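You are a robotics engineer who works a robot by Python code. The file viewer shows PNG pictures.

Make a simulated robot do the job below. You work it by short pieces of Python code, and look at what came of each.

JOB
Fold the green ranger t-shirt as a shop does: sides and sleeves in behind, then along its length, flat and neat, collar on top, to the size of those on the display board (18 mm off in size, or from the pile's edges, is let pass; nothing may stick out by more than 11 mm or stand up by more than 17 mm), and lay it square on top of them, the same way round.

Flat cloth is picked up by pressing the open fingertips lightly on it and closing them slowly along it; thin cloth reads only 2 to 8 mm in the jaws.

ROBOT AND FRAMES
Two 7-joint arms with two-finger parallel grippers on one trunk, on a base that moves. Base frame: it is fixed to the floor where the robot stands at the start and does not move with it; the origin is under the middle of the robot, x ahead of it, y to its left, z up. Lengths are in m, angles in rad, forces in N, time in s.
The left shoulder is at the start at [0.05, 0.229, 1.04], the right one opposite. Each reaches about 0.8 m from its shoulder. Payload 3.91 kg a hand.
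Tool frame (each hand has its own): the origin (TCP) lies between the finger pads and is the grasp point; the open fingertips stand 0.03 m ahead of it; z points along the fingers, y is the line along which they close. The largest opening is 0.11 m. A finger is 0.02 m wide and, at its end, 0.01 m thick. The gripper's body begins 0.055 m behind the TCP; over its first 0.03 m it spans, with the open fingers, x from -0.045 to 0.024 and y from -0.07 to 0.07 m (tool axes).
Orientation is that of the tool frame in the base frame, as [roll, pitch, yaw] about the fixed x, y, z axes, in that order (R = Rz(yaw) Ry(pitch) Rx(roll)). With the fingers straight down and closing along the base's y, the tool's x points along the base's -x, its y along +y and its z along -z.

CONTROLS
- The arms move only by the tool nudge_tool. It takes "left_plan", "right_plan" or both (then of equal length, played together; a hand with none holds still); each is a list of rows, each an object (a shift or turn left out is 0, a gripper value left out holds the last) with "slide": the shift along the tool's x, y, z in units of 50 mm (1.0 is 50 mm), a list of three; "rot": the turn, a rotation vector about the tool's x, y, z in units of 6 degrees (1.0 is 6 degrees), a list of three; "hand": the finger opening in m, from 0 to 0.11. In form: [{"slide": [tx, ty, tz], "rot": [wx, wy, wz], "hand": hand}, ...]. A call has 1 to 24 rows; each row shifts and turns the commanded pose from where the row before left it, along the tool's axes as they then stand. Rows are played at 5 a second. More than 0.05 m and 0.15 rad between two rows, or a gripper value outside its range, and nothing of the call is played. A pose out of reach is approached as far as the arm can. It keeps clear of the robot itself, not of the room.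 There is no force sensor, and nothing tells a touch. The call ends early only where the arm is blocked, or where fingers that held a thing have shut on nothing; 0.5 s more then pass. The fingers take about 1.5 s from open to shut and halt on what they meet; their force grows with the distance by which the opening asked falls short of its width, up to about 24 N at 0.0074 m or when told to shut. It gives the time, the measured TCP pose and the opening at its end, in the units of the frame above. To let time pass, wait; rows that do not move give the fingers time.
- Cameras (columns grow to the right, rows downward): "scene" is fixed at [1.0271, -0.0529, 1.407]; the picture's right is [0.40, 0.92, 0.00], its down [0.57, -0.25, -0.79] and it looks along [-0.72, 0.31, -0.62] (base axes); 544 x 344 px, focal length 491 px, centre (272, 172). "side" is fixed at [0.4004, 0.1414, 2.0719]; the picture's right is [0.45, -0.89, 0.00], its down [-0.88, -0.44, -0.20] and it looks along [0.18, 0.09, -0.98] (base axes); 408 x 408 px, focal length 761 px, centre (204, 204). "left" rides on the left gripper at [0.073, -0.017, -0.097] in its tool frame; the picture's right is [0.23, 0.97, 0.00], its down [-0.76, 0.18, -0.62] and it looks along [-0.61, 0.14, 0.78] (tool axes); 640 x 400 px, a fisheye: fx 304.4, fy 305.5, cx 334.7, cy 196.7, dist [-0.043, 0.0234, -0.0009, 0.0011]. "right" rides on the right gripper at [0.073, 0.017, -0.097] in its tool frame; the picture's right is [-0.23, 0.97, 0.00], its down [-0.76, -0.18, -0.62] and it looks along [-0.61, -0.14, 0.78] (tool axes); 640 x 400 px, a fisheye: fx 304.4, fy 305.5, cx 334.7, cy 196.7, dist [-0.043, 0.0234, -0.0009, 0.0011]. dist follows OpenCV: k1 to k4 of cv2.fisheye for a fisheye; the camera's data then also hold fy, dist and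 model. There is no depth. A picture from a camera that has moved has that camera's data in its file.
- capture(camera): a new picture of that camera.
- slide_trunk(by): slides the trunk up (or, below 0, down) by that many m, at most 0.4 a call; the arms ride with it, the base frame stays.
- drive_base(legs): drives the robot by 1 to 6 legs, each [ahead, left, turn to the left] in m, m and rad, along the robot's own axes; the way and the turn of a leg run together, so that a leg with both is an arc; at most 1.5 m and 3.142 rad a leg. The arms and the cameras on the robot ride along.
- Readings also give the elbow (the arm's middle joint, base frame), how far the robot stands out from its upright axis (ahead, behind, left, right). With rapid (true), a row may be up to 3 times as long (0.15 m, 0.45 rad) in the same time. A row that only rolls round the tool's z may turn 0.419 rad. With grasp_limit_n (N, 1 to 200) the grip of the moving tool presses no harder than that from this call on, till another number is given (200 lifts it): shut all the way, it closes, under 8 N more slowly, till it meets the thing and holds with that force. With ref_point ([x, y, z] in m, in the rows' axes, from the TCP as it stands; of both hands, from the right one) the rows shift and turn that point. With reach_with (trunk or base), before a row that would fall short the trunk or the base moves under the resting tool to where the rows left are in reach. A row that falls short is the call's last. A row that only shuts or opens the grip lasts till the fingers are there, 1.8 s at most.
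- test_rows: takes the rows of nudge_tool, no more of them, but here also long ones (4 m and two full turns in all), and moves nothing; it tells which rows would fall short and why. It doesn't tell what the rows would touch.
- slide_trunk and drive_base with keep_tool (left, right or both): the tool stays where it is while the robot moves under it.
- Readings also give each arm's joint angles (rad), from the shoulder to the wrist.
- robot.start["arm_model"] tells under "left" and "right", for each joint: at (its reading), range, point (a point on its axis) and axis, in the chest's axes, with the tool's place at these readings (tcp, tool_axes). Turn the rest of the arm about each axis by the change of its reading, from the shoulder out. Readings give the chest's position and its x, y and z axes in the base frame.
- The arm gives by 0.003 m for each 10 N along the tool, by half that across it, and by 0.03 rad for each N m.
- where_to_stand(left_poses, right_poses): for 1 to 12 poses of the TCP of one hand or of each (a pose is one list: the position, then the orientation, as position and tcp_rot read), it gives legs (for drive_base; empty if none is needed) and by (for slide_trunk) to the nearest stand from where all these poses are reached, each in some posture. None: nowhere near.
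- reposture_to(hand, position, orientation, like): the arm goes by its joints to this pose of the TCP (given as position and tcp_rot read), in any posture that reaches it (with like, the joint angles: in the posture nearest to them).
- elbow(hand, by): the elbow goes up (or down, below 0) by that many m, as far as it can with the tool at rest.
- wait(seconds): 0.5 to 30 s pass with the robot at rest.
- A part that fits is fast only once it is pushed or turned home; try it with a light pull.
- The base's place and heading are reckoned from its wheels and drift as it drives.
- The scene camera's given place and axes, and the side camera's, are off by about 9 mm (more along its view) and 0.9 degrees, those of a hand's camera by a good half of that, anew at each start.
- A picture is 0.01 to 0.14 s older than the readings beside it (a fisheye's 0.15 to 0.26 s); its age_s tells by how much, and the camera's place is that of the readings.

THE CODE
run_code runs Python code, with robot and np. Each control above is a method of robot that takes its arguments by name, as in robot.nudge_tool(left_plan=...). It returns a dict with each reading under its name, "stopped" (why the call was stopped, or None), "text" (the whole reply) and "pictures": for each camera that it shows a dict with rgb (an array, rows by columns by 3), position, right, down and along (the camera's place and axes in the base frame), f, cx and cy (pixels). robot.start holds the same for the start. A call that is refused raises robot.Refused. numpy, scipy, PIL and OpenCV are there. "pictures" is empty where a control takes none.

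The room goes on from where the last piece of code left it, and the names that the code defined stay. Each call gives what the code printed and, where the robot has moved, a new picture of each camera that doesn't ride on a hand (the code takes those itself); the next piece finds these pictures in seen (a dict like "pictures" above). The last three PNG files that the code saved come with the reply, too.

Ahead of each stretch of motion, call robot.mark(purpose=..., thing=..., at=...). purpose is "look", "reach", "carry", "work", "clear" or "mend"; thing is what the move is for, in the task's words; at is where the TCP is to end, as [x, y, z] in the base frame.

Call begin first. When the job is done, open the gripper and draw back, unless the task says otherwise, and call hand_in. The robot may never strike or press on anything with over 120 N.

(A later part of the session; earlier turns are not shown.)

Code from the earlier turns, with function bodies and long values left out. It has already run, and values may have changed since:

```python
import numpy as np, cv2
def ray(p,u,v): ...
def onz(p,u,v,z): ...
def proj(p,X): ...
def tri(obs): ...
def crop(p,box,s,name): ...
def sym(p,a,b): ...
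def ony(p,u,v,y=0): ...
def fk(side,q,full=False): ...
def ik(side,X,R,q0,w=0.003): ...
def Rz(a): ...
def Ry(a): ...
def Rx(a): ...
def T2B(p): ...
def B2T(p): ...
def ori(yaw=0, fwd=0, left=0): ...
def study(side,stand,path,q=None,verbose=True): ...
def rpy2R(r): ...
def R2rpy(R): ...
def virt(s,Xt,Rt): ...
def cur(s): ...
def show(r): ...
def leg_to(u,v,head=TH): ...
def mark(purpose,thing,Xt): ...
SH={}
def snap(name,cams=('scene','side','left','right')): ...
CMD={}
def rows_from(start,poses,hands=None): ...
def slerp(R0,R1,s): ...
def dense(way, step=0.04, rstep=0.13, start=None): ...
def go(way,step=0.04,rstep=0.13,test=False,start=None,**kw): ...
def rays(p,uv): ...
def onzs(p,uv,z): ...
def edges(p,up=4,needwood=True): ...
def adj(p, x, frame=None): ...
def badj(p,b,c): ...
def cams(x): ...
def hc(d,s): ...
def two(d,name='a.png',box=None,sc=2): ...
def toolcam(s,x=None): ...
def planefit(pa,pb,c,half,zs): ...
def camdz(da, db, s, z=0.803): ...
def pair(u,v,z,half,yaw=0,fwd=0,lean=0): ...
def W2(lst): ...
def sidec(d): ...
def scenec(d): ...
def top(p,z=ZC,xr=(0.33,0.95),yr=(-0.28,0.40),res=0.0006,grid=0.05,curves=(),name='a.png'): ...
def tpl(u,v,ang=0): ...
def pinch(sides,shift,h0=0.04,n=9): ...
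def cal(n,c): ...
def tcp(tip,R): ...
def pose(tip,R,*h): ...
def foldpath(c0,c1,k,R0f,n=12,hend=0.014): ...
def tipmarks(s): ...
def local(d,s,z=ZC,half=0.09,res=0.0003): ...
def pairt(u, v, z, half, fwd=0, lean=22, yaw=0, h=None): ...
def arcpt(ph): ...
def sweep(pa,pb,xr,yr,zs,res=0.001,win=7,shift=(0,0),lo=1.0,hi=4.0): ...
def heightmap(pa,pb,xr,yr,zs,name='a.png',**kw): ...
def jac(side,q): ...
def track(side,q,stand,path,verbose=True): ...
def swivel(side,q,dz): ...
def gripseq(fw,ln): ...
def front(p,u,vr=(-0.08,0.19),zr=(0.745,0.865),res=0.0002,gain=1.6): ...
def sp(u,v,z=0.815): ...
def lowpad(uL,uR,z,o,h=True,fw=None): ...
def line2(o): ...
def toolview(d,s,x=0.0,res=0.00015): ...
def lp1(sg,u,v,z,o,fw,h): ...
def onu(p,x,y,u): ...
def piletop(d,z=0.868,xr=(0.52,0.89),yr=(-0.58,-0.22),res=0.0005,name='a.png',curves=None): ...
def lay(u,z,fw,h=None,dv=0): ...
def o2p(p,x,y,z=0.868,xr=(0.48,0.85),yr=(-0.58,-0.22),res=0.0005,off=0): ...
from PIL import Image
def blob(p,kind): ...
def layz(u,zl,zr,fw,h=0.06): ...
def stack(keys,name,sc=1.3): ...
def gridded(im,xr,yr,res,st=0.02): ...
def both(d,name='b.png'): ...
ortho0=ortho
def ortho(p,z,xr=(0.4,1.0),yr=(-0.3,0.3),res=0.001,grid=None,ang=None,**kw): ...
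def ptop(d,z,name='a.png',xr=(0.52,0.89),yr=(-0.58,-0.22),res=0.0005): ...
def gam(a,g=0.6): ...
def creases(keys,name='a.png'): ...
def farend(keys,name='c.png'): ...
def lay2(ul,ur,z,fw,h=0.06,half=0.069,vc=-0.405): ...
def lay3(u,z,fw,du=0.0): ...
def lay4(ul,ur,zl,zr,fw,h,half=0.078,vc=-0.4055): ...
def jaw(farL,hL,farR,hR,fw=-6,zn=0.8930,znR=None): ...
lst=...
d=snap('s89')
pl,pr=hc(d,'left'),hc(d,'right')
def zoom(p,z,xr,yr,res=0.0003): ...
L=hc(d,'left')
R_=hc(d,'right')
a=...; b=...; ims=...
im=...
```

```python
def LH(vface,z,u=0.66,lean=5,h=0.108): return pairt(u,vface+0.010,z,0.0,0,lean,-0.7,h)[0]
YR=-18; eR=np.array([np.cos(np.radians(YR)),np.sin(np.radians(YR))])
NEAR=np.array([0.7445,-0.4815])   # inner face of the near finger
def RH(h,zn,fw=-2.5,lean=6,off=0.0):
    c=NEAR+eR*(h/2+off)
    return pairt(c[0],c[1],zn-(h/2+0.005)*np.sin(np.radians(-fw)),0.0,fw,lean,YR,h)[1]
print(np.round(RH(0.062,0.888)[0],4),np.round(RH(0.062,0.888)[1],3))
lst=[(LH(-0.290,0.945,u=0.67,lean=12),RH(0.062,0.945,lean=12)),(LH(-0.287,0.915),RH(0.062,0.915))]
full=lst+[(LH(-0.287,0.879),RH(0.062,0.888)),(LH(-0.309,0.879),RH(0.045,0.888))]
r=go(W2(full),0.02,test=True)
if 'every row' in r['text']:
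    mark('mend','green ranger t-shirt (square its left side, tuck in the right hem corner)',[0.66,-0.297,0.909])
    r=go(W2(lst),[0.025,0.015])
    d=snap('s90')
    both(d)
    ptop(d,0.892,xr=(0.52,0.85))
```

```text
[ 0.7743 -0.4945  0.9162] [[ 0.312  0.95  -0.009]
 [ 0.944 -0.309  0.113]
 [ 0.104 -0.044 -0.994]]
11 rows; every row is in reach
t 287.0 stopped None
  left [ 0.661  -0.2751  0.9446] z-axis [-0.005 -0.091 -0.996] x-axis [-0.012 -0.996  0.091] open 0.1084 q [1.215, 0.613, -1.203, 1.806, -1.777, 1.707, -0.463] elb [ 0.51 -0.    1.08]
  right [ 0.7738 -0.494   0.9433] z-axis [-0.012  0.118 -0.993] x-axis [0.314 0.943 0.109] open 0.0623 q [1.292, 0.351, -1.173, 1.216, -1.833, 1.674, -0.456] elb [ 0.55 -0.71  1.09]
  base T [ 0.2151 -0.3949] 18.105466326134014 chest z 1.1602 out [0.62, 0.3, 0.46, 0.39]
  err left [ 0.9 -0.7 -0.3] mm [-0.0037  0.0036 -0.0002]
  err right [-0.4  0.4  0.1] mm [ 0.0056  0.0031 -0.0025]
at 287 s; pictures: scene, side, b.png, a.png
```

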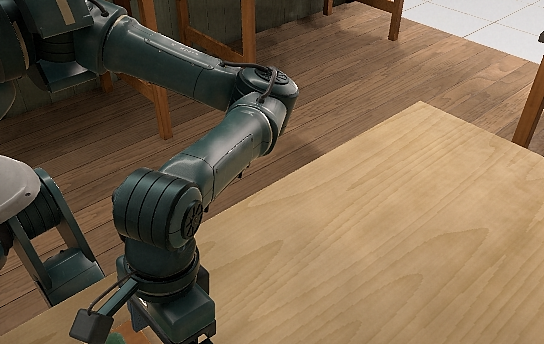

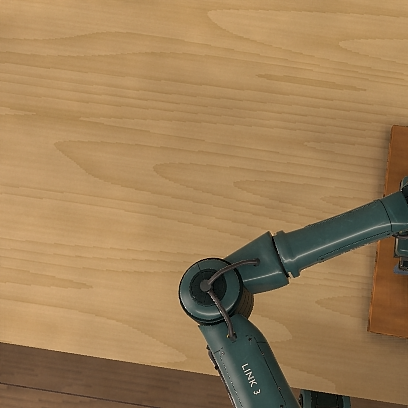

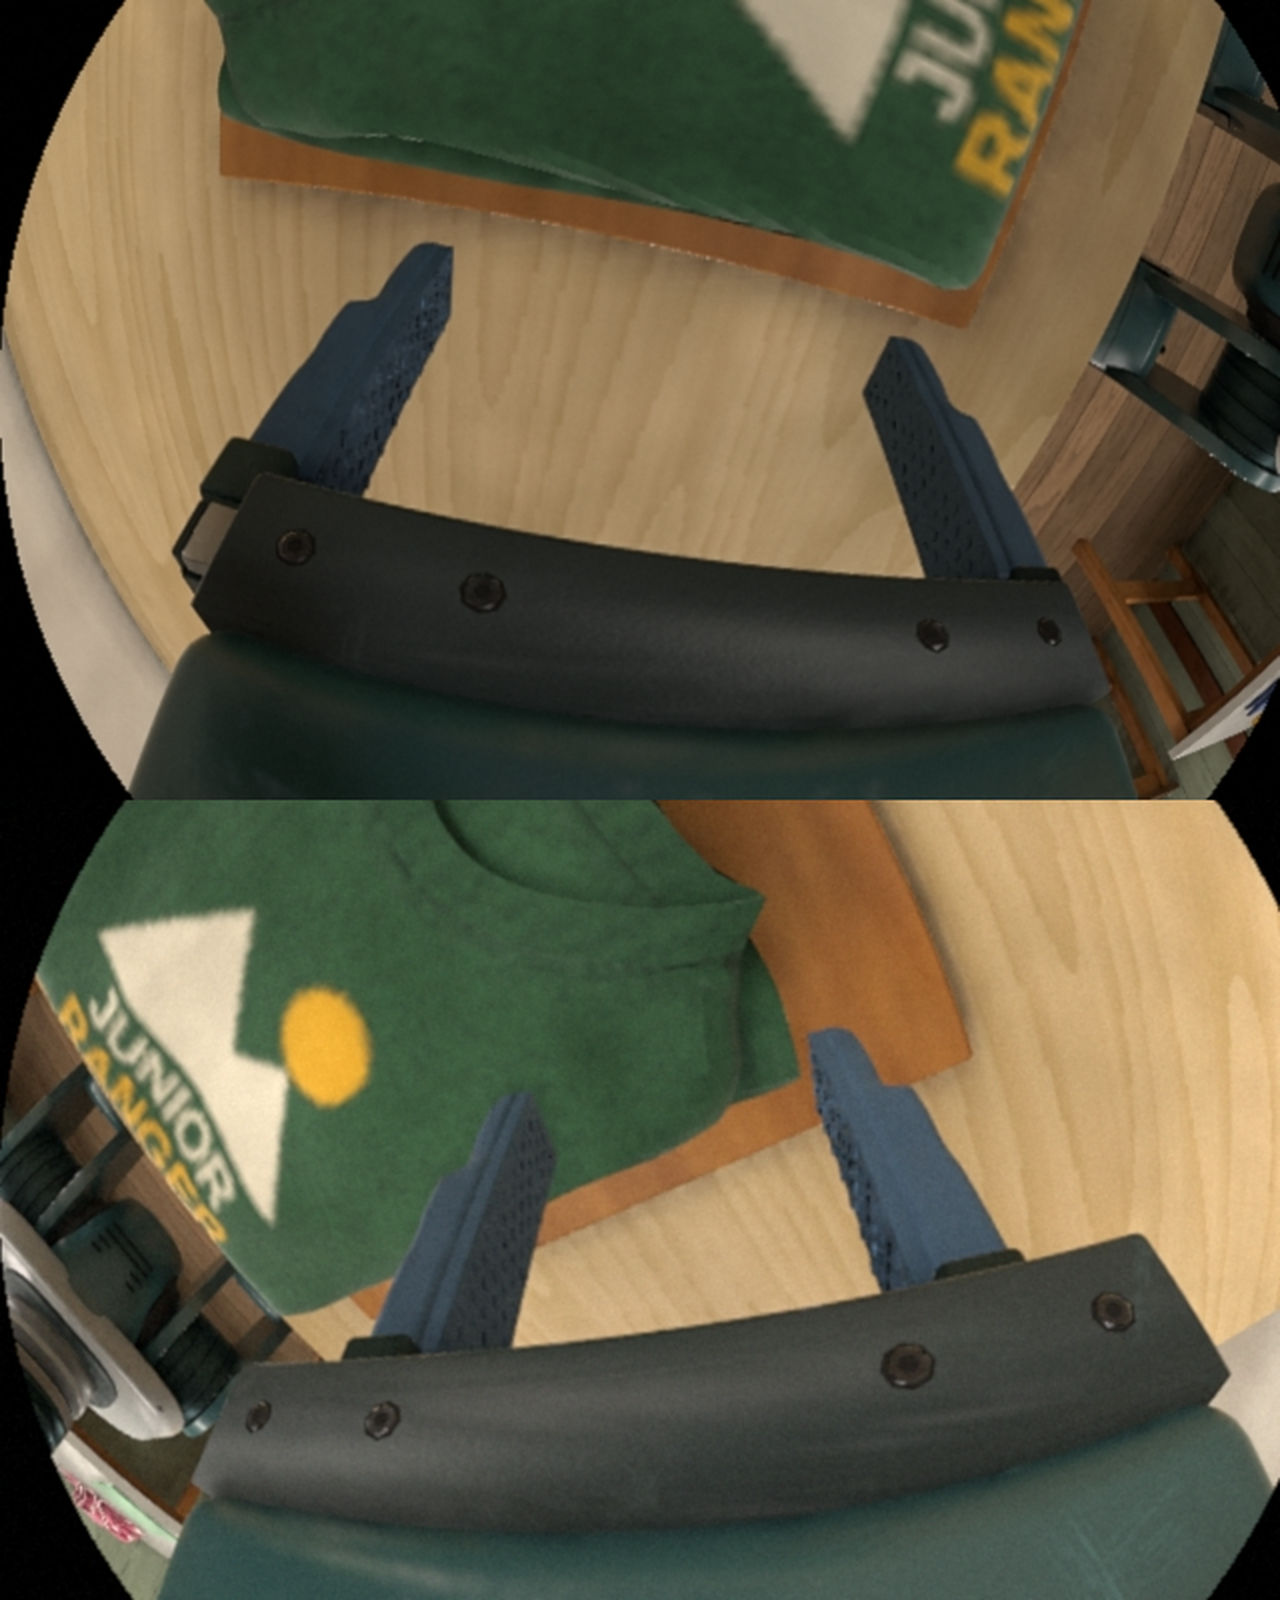

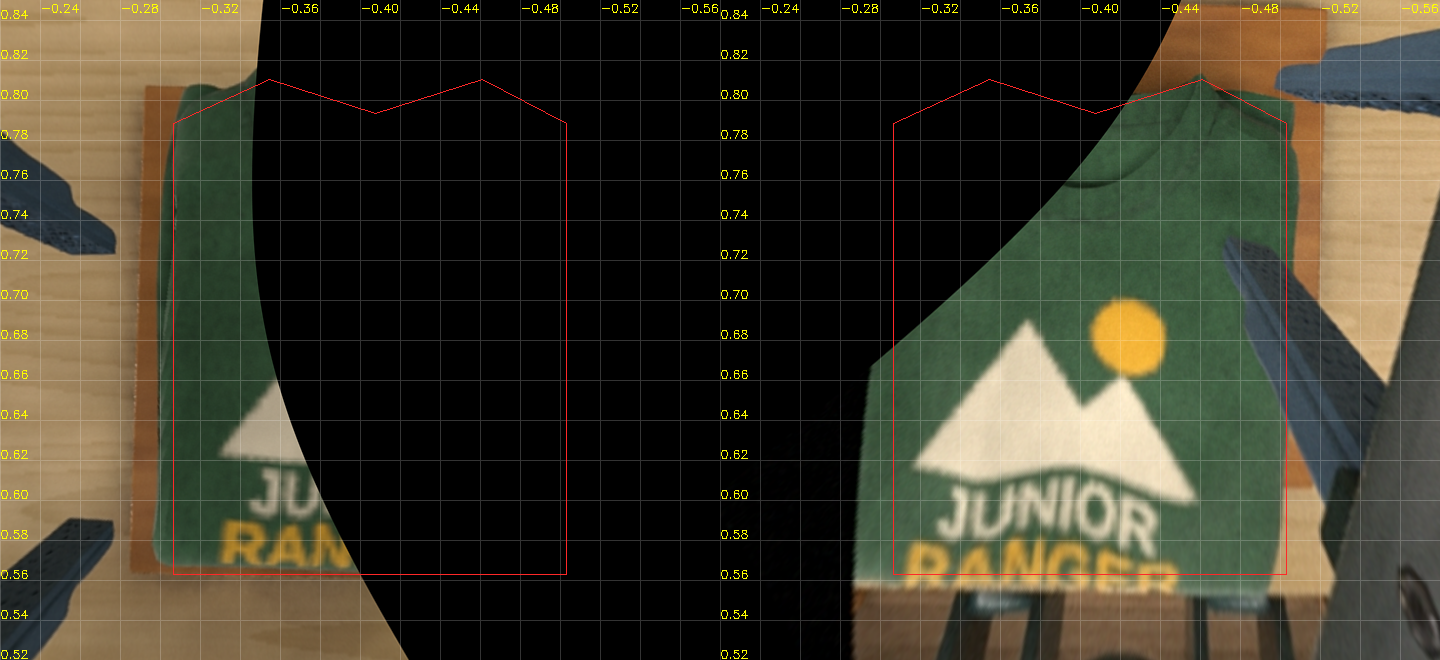

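```python
NEAR=np.array([0.7445,-0.4815])+0.002*eR
lst=[(LH(-0.288,0.895),RH(0.062,0.90)),(LH(-0.289,0.879),RH(0.062,0.888))]
for k in range(1,4):
    lst.append((LH(-0.289-0.0053*k,0.879),RH(0.062-0.0035*k,0.888)))
lst.append(lst[-1])
r=go(W2(lst),[0.01,0.006,0.01,0.01,0.01,0.01],start=dict(CMD))
print(r['chest axes'][0][2])
d=snap('s91')
both(d)
ptop(d,0.892,xr=(0.52,0.85))
```

```text
t 289.4 stopped None
  left [ 0.6604 -0.2928  0.9084] z-axis [-0.001 -0.085 -0.996] x-axis [-0.014 -0.996  0.085] open 0.1084 q [1.164, 0.564, -1.253, 1.775, -1.854, 1.648, -0.45] elb [ 0.52 -0.02  1.06]
  right [ 0.7708 -0.4931  0.9171] z-axis [-0.017  0.116 -0.993] x-axis [0.311 0.945 0.105] open 0.0508 q [1.251, 0.351, -1.194, 1.215, -1.852, 1.632, -0.464] elb [ 0.55 -0.71  1.07]
  base T [ 0.2151 -0.3949] 18.105466326134014 chest z 1.1602 out [0.62, 0.3, 0.44, 0.39]
  err left [ 0.4 -0.5 -0.5] mm [ 0.0023 -0.0004 -0.0019]
  err right [-0.4  0.4  0.6] mm [0.0031 0.0081 0.002 ]
0.0001
at 289 s; pictures: scene, side, b.png, a.png
```

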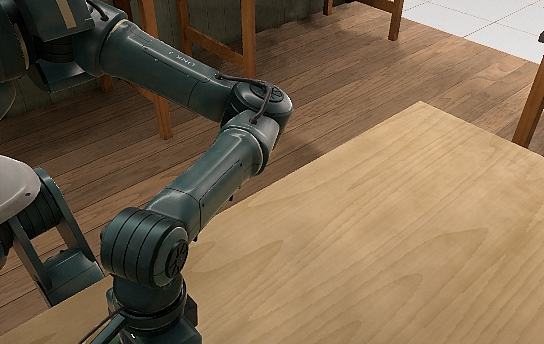

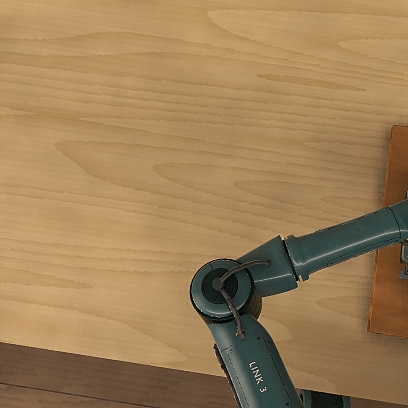

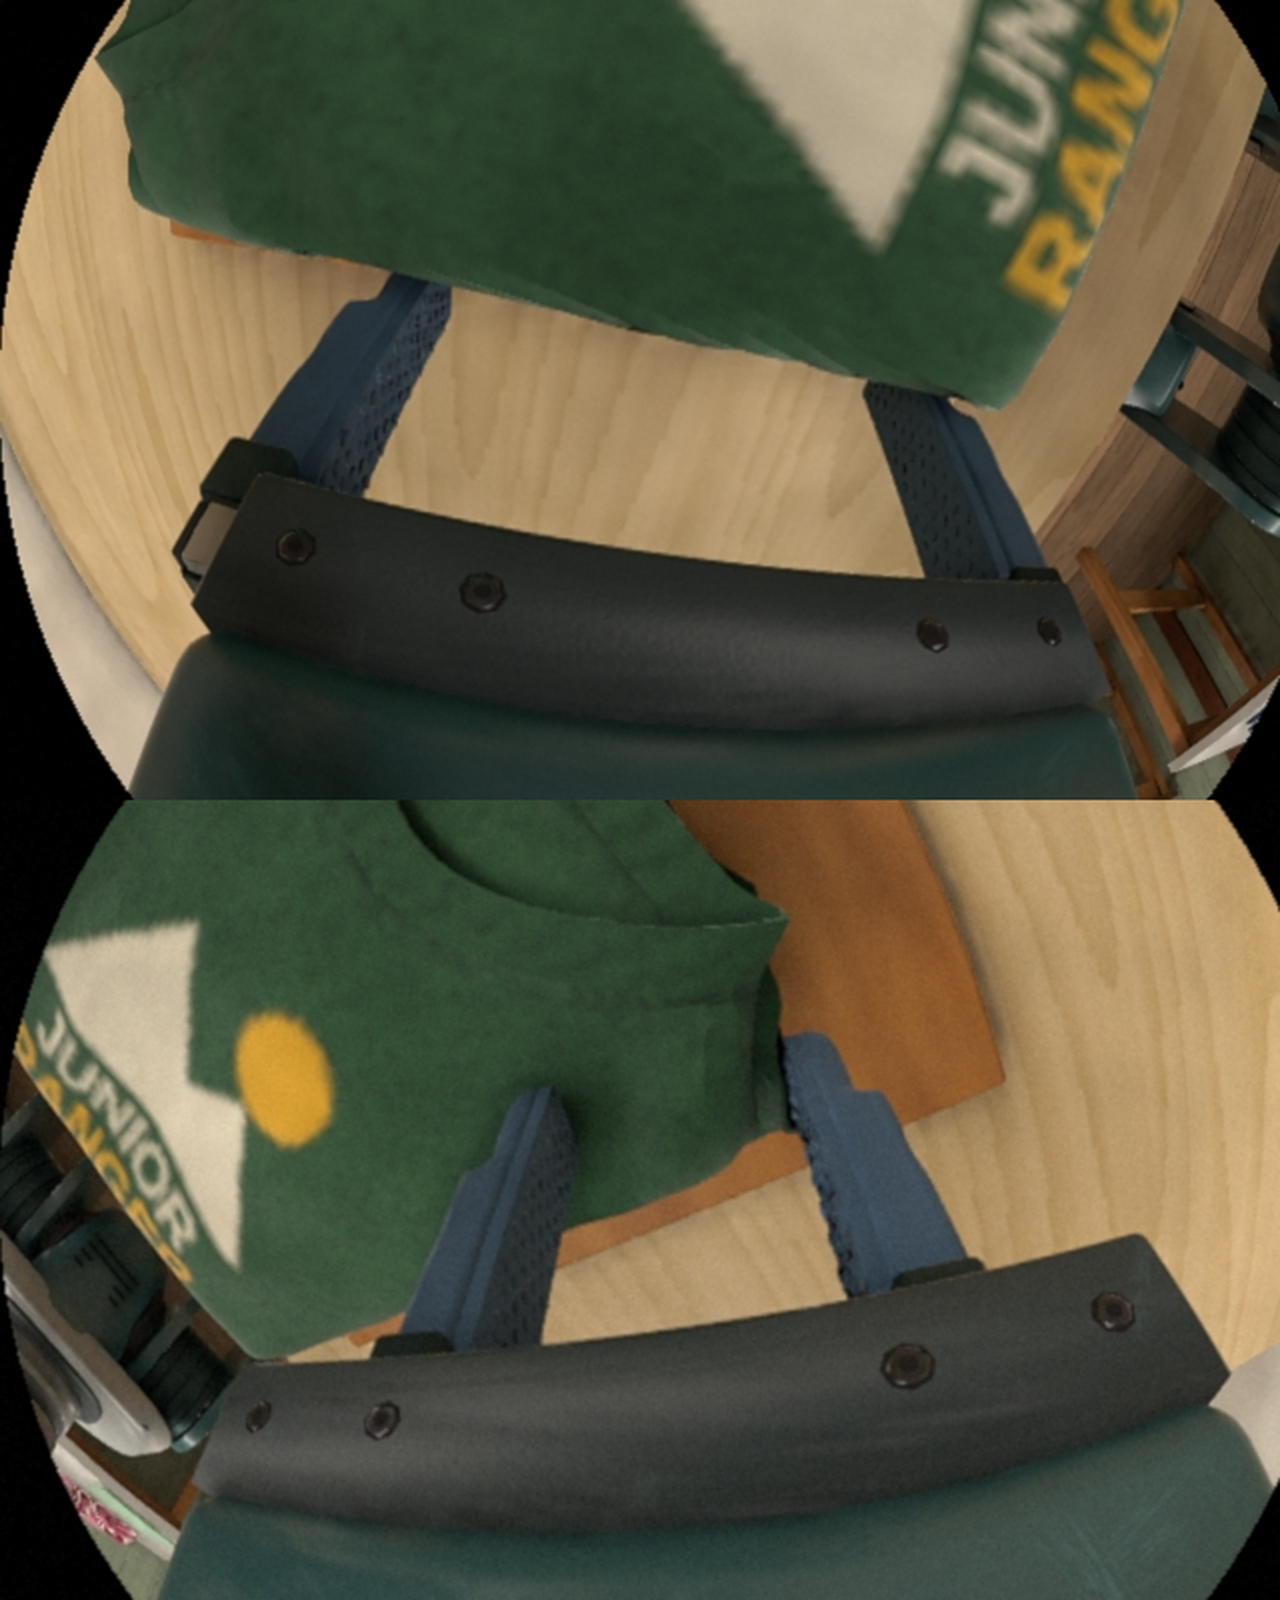

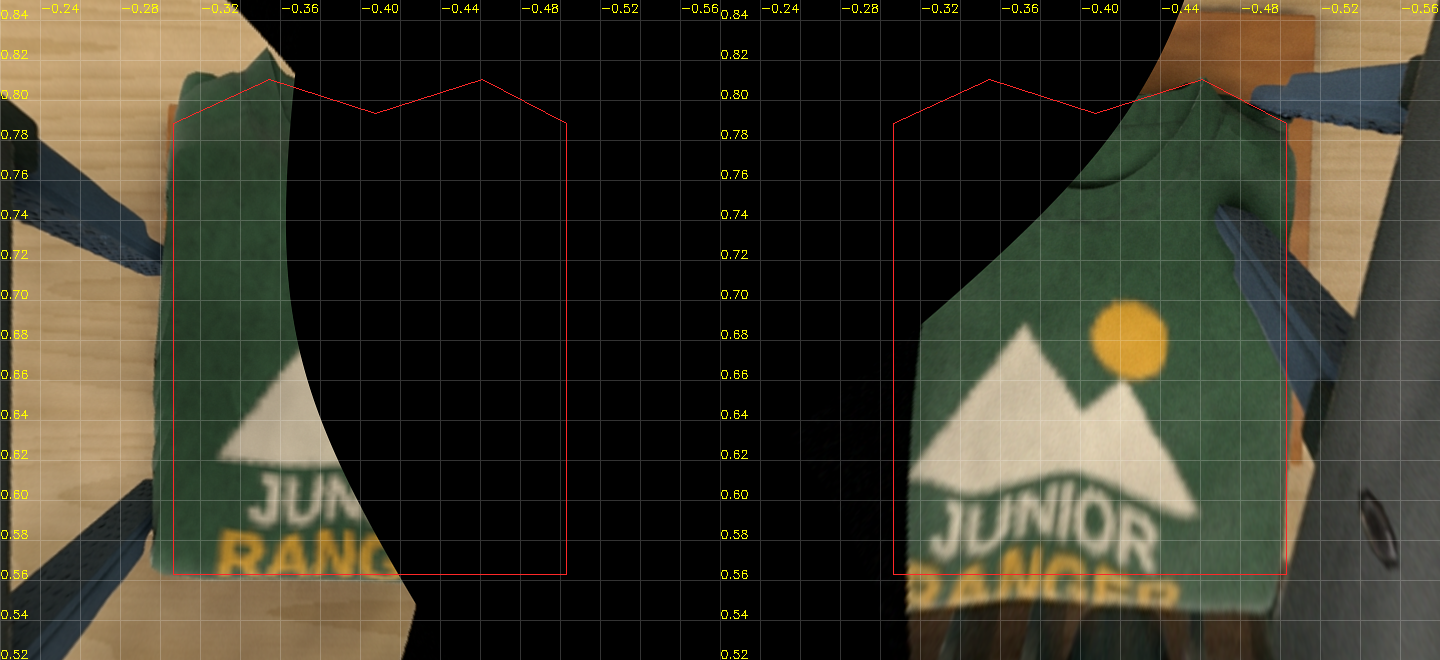

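```python
lst=[(LH(-0.309,0.881),RH(0.048,0.888)),(LH(-0.313,0.882),RH(0.0445,0.888))]
lst.append(lst[-1]); lst.append(lst[-1])
r=go(W2(lst),0.01,start=dict(CMD))
print(r['chest axes'][0][2])
d=snap('s92')
both(d)
ptop(d,0.90,xr=(0.52,0.85))
```

```text
t 290.2 stopped None
  left [ 0.6604 -0.3008  0.9116] z-axis [ 0.001 -0.086 -0.996] x-axis [-0.012 -0.996  0.086] open 0.1084 q [1.171, 0.539, -1.255, 1.766, -1.854, 1.655, -0.435] elb [ 0.52 -0.02  1.06]
  right [ 0.767  -0.4919  0.9172] z-axis [-0.017  0.116 -0.993] x-axis [0.309 0.945 0.105] open 0.0428 q [1.248, 0.356, -1.194, 1.234, -1.852, 1.635, -0.452] elb [ 0.55 -0.71  1.07]
  base T [ 0.2151 -0.3949] 18.105466326134014 chest z 1.1602 out [0.62, 0.3, 0.44, 0.39]
  err left [ 0.4 -0.4 -0.3] mm [ 0.0012 -0.0016  0.0002]
  err right [-0.8  0.4  0.6] mm [0.0031 0.0081 0.004 ]
0.0002
at 290 s; pictures: scene, side, b.png, a.png
```

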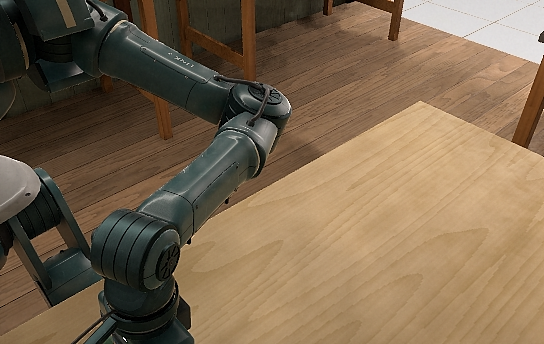

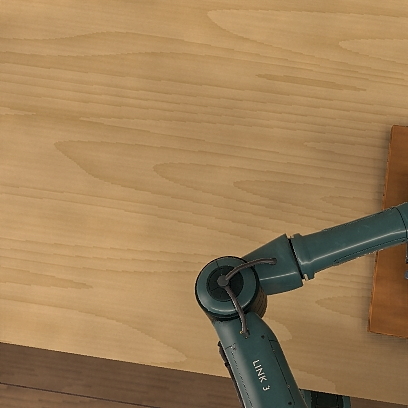

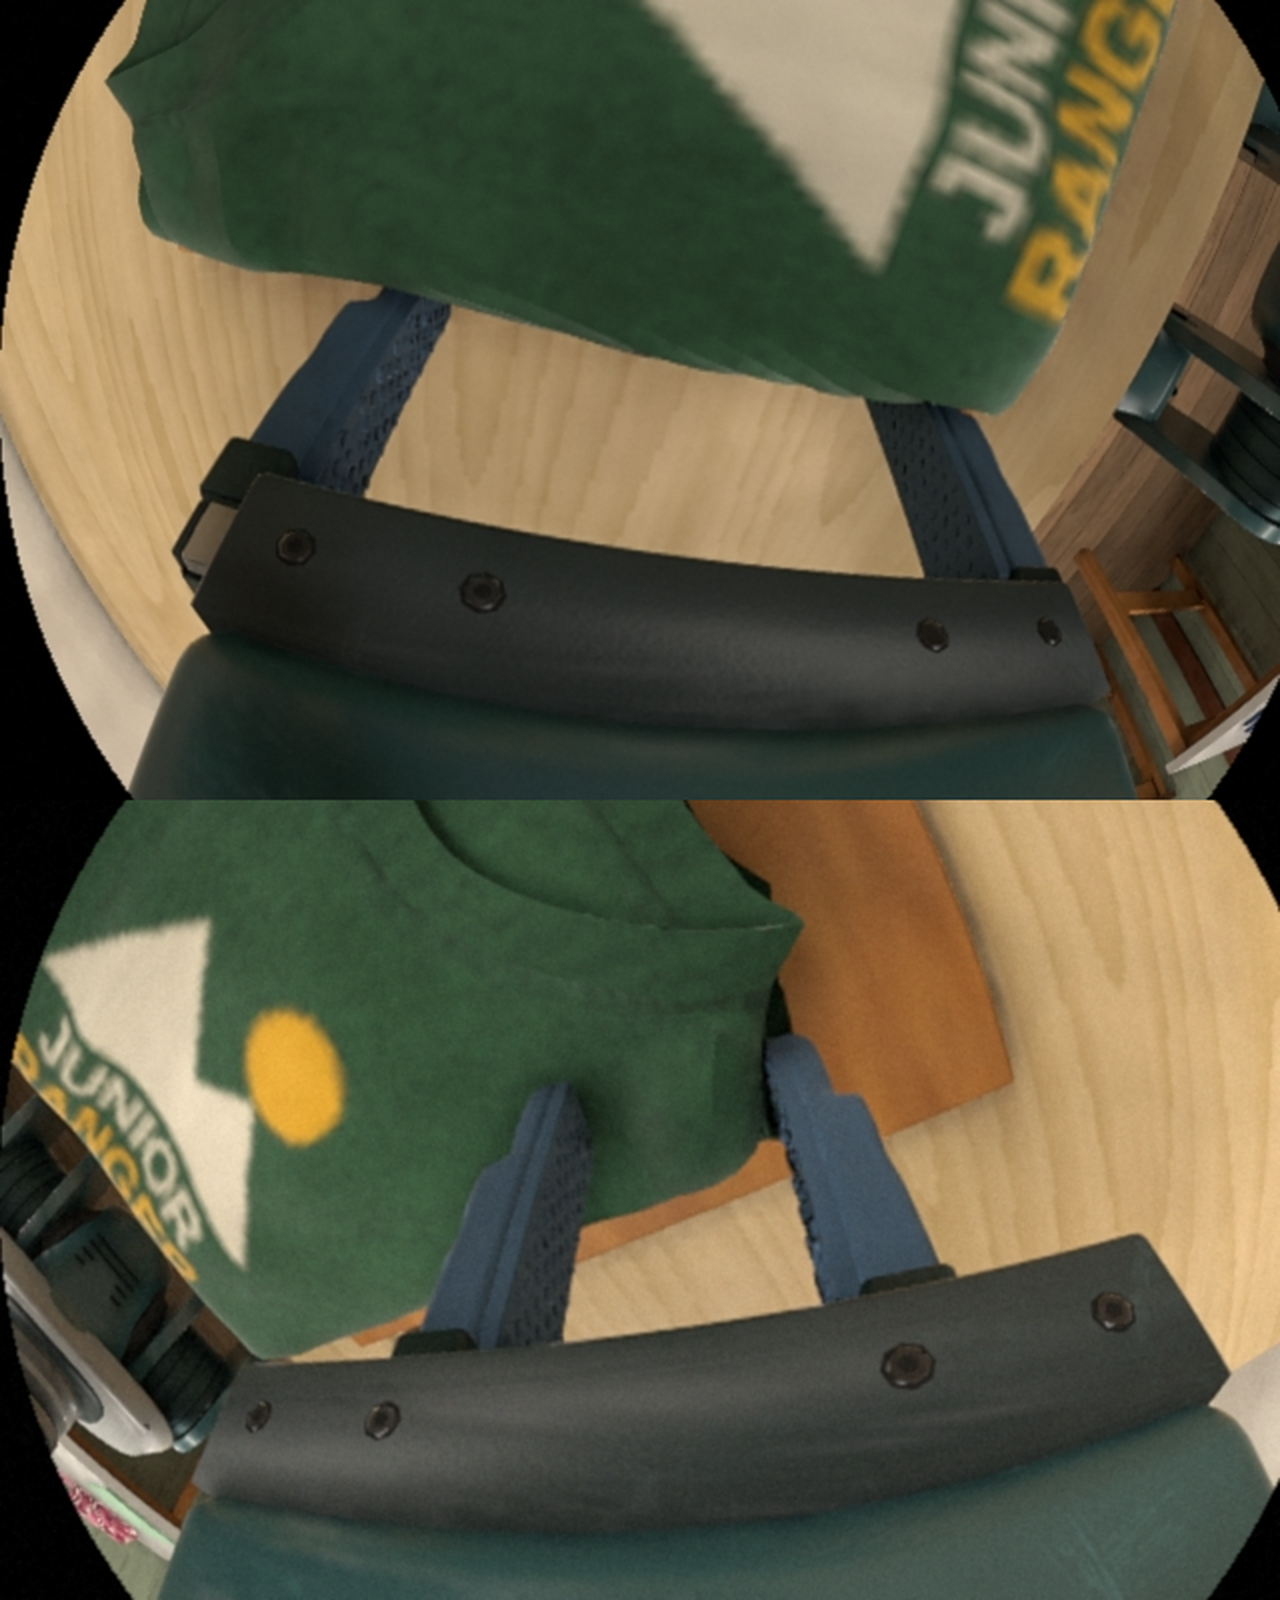

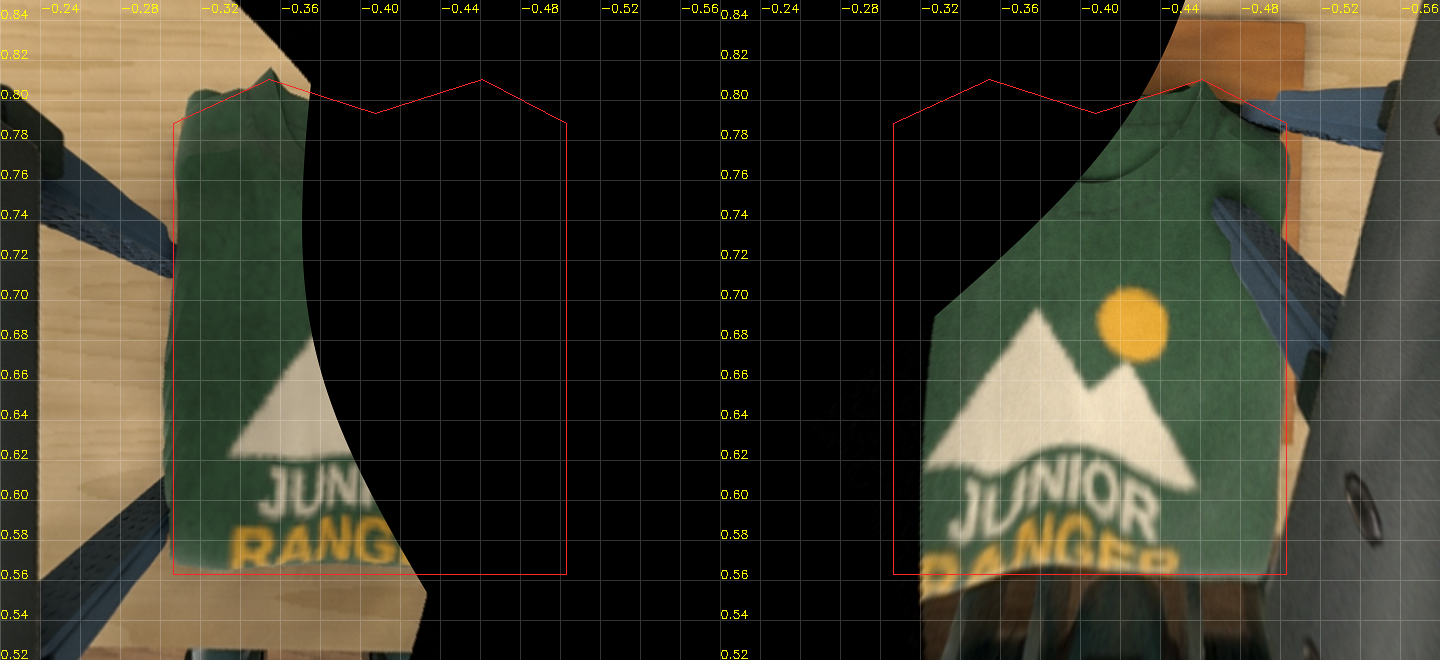

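```python
mark('mend','green ranger t-shirt (draw its fold end square, to the right)',[0.612,-0.495,0.918])
def RN(v,z,h=0.03,u=0.612,lean=22): return pairt(u,v,z,0.0,0,lean,-0.7,h)[1]
Lw=LH(-0.313,0.882)
lst=[(Lw,RH(0.0445,0.897,off=0.002)),(Lw,RH(0.0445,0.925,off=0.003)),(Lw,pairt(0.70,-0.483,0.945,0.0,0,16,-9,0.035)[1]),(Lw,RN(-0.476,0.935))]
full=lst+[(Lw,RN(-0.476,0.889)),(Lw,RN(-0.486,0.889))]
r=go(W2(full),0.02,test=True)
if 'every row' in r['text']:
    r=go(W2(lst),[0.005,0.015,0.03,0.03],start=dict(CMD))
    d=snap('s93')
    both(d)
    ptop(d,0.90,xr=(0.52,0.85))
```

```text
16 rows; every row is in reach
t 292.7 stopped None
  left [ 0.6605 -0.3008  0.9114] z-axis [ 0.    -0.085 -0.996] x-axis [-0.014 -0.996  0.085] open 0.1084 q [1.171, 0.541, -1.255, 1.766, -1.854, 1.653, -0.435] elb [ 0.52 -0.02  1.06]
  right [ 0.6107 -0.4869  0.9633] z-axis [ 0.005  0.375 -0.927] x-axis [0.008 0.927 0.375] open 0.0299 q [1.049, 0.719, -1.026, 2.046, -1.705, 1.541, -0.365] elb [ 0.48 -0.81  1.05]
  base T [ 0.2151 -0.3949] 18.105466326134014 chest z 1.1608 out [0.52, 0.3, 0.44, 0.49]
  err left [ 0.5 -0.4 -0.5] mm [ 0.0022 -0.0016 -0.0018]
  err right [-1.1  0.3  0.5] mm [ 0.     -0.0015  0.0029]
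at 293 s; pictures: scene, side, b.png, a.png
```

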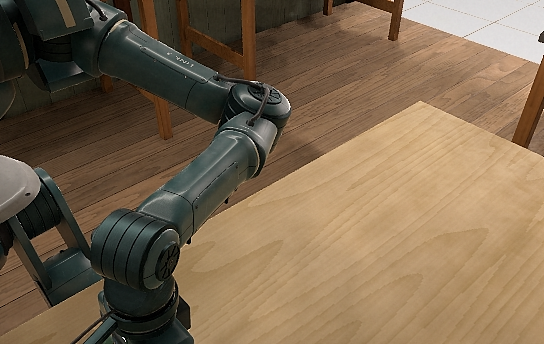

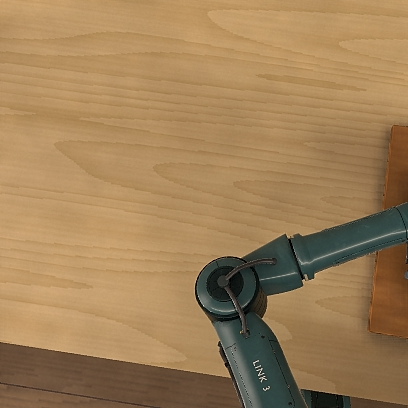

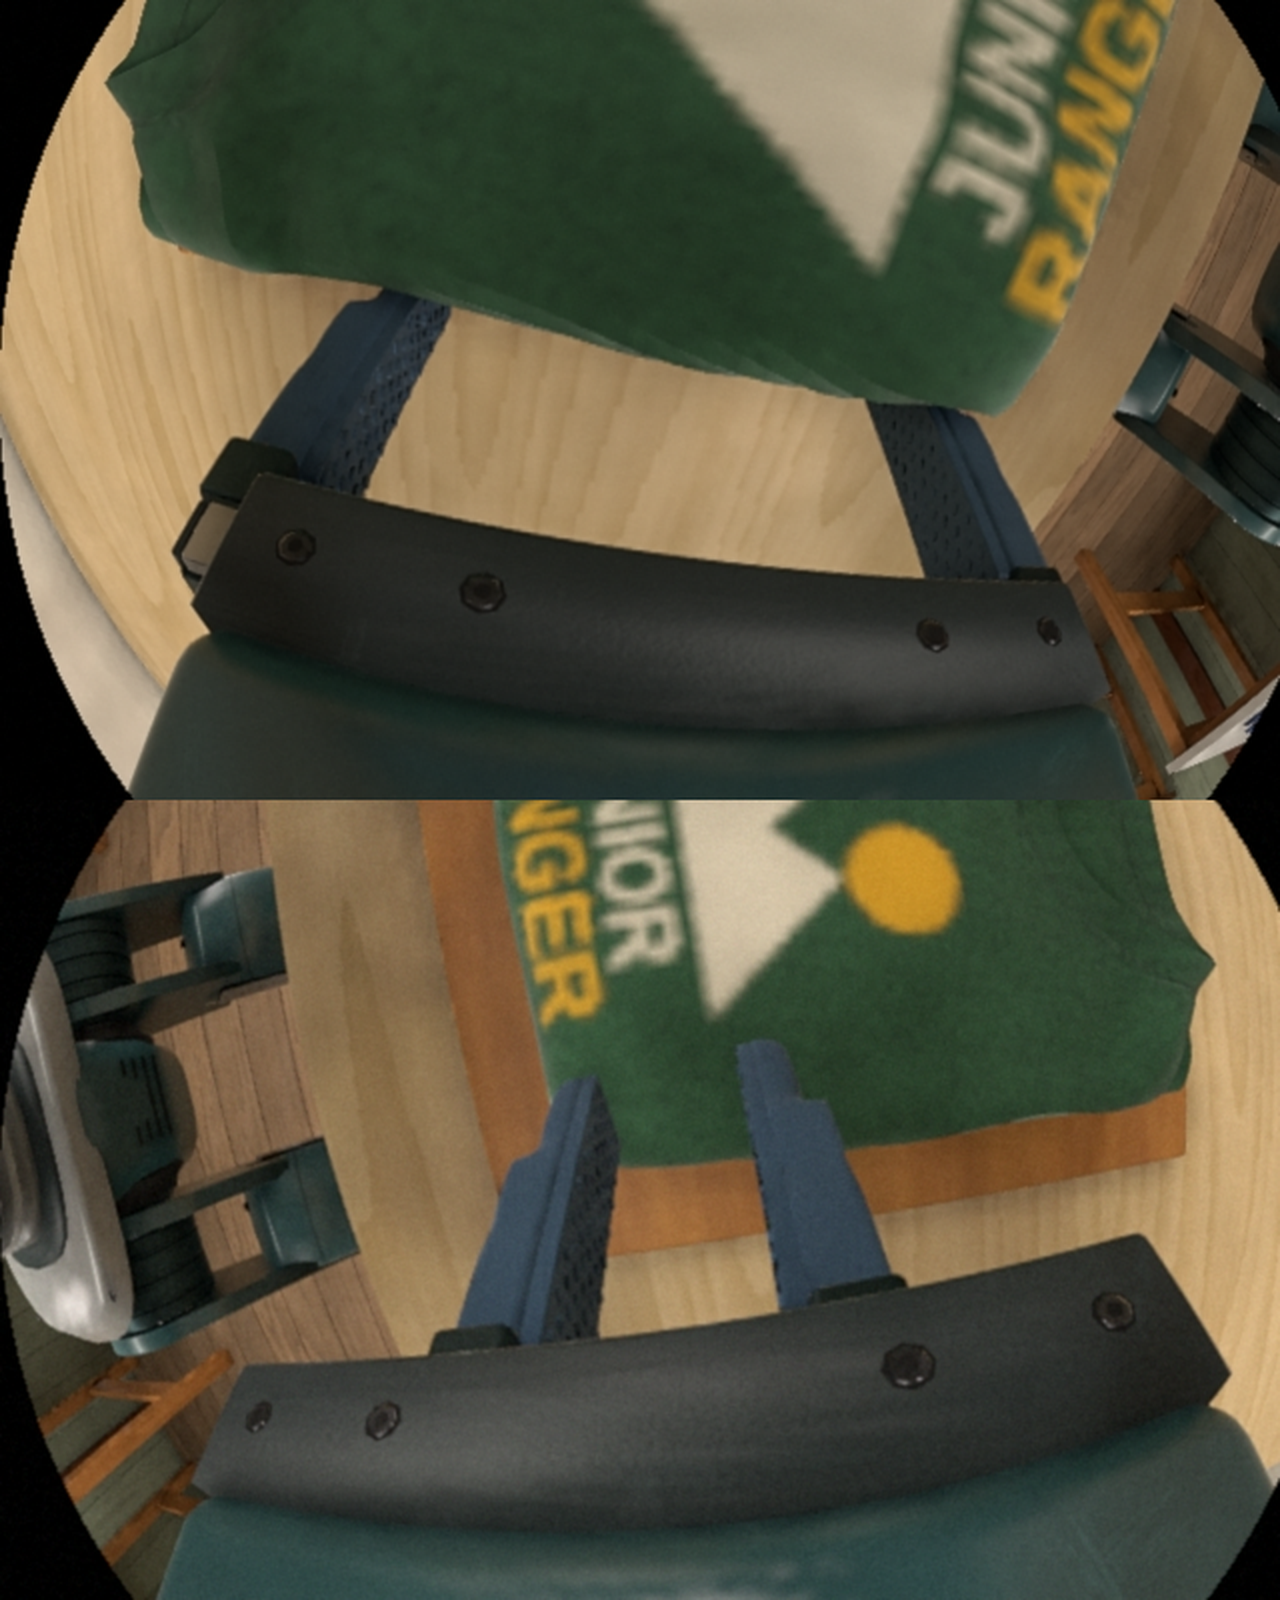

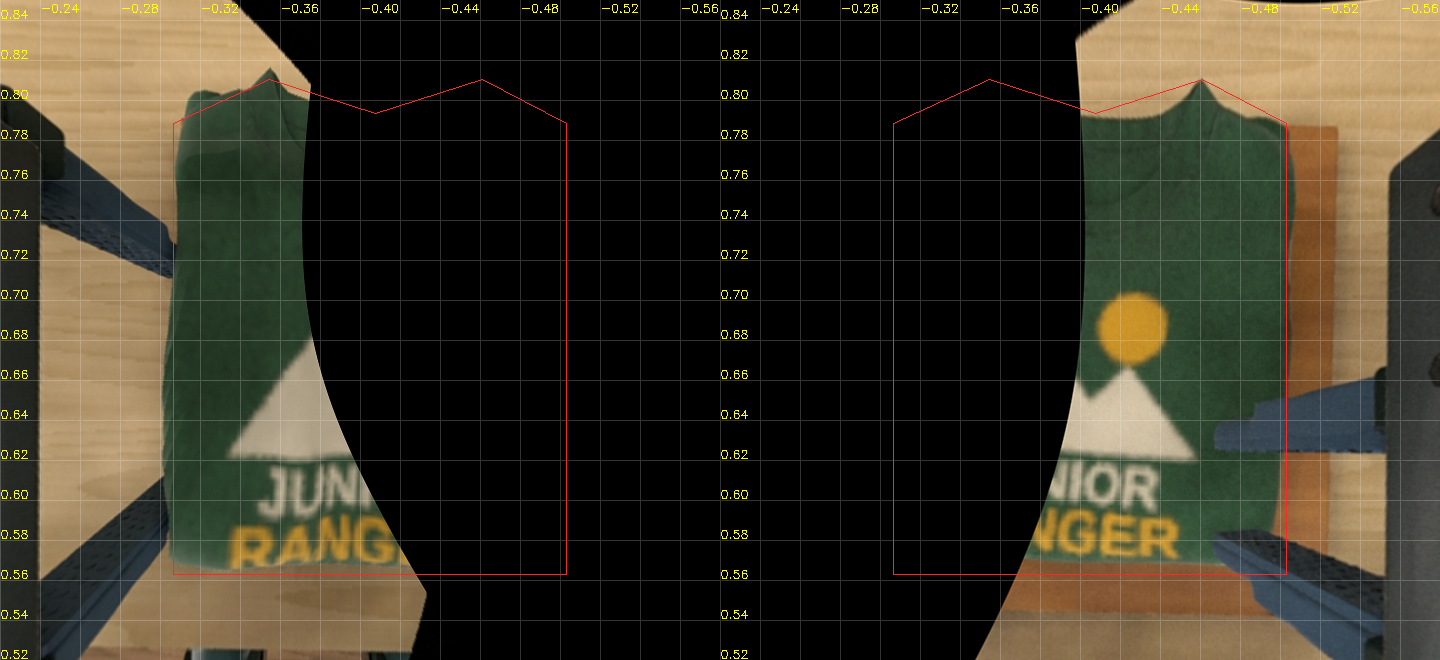

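```python
import inspect
d=snap('s94')
both(d)
ptop(d,0.90)
print(CMD)
```

```text
{'right': (array([ 0.6119, -0.4872,  0.9628]), array([[ 0.0113,  0.9999,  0.0046],
       [ 0.9271, -0.0122,  0.3746],
       [ 0.3746,  0.    , -0.9272]])), 'left': (array([ 0.66  , -0.3004,  0.9119]), array([[-0.0122, -0.9999, -0.0011],
       [-0.9961,  0.0122, -0.0871],
       [ 0.0872, -0.    , -0.9962]]))}
at 293 s; pictures: b.png, a.png
```

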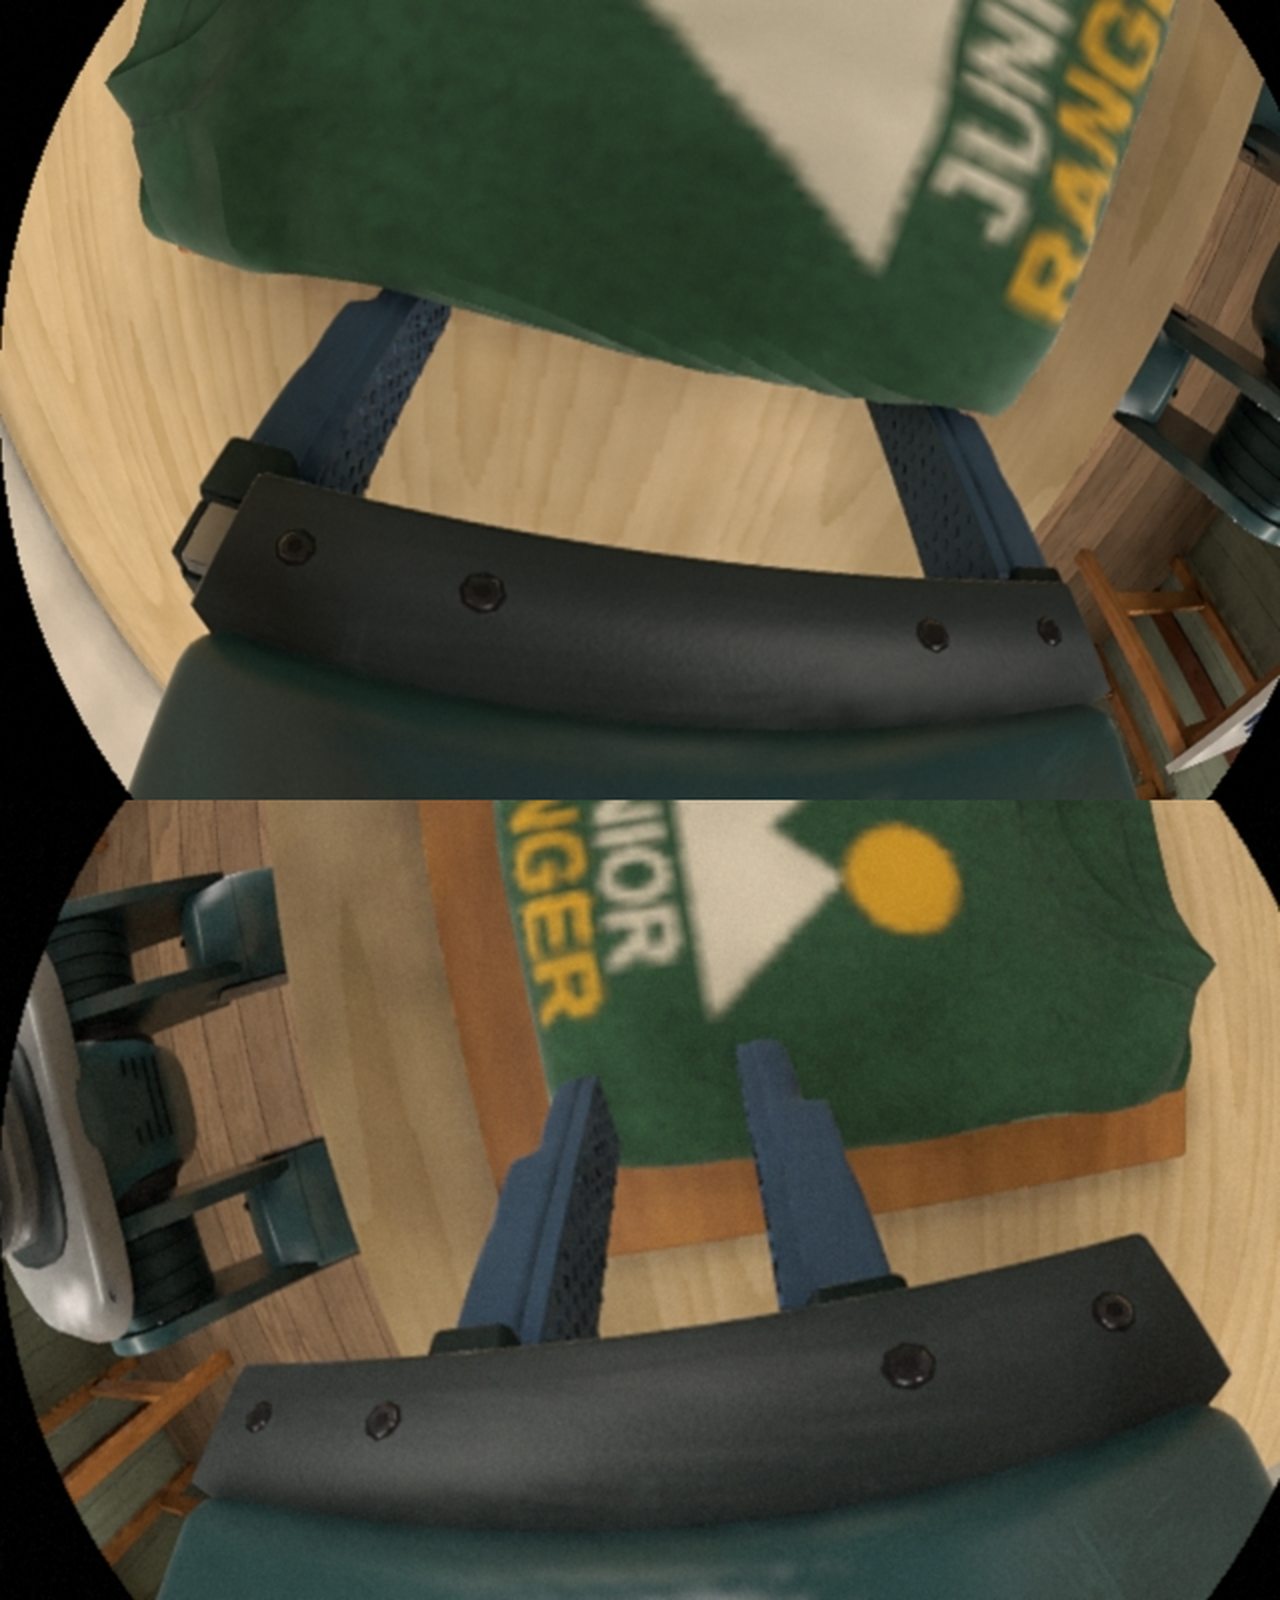

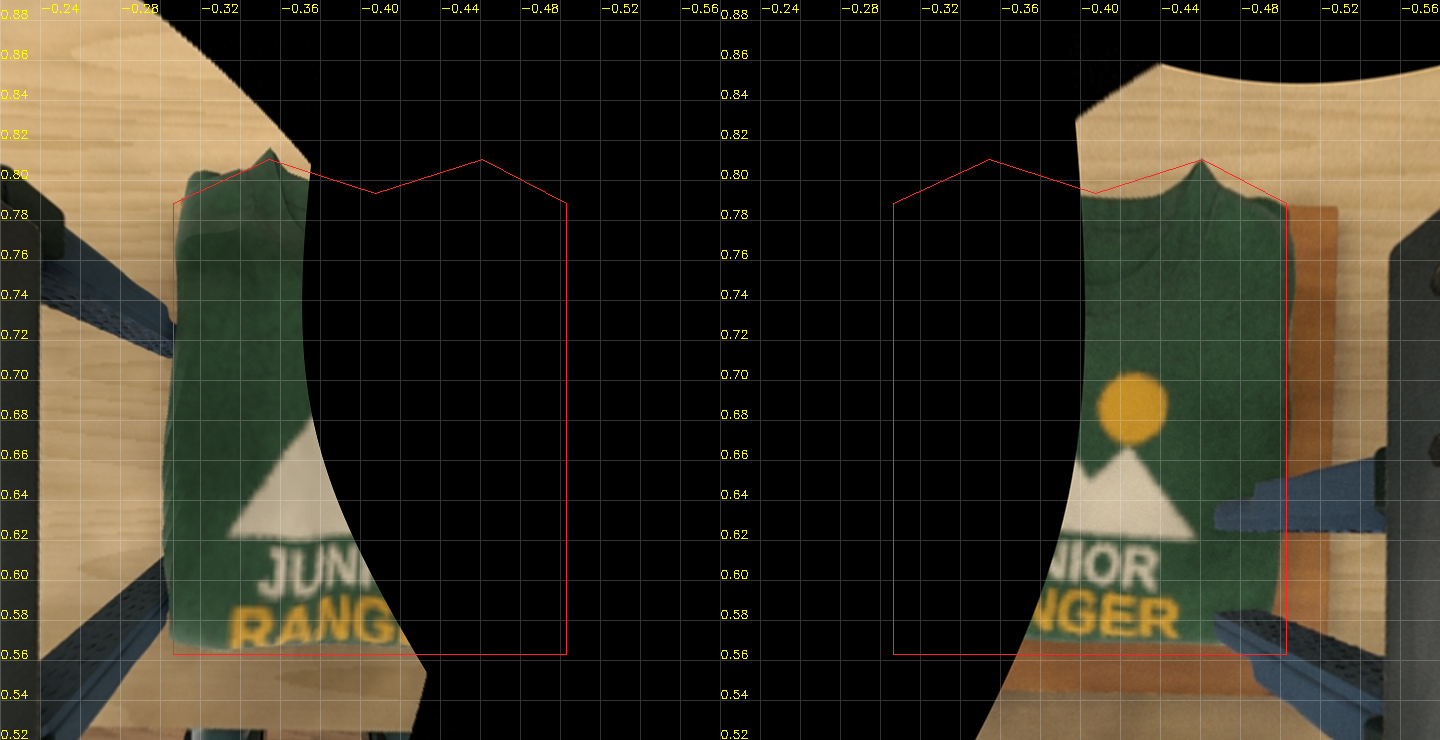

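```python
mark('mend','green ranger t-shirt: draw the fold end square on the pile',RN(-0.486,0.889)[0])
go(W2([(Lw,RN(-0.476,0.905)),(Lw,RN(-0.476,0.889)),(Lw,RN(-0.486,0.889))]),[0.015,0.005,0.003],start=dict(CMD))
d=snap('s95'); both(d); ptop(d,0.90)
```

```text
t 295.0 stopped None
  left [ 0.6603 -0.3009  0.9114] z-axis [ 0.    -0.085 -0.996] x-axis [-0.014 -0.996  0.085] open 0.1084 q [1.171, 0.541, -1.255, 1.766, -1.854, 1.653, -0.435] elb [ 0.52 -0.02  1.06]
  right [ 0.6108 -0.4965  0.9187] z-axis [ 0.004  0.376 -0.926] x-axis [0.008 0.926 0.376] open 0.0299 q [0.958, 0.757, -1.065, 2.028, -1.777, 1.454, -0.436] elb [ 0.46 -0.82  1.03]
  base T [ 0.2151 -0.3949] 18.105466326134014 chest z 1.1607 out [0.52, 0.3, 0.44, 0.5]
  err left [ 0.3 -0.5 -0.5] mm [ 0.0022 -0.0016 -0.0018]
  err right [-1.1  0.7  1.9] mm [ 0.002  -0.0004  0.0034]
at 295 s; pictures: scene, side, b.png, a.png
```

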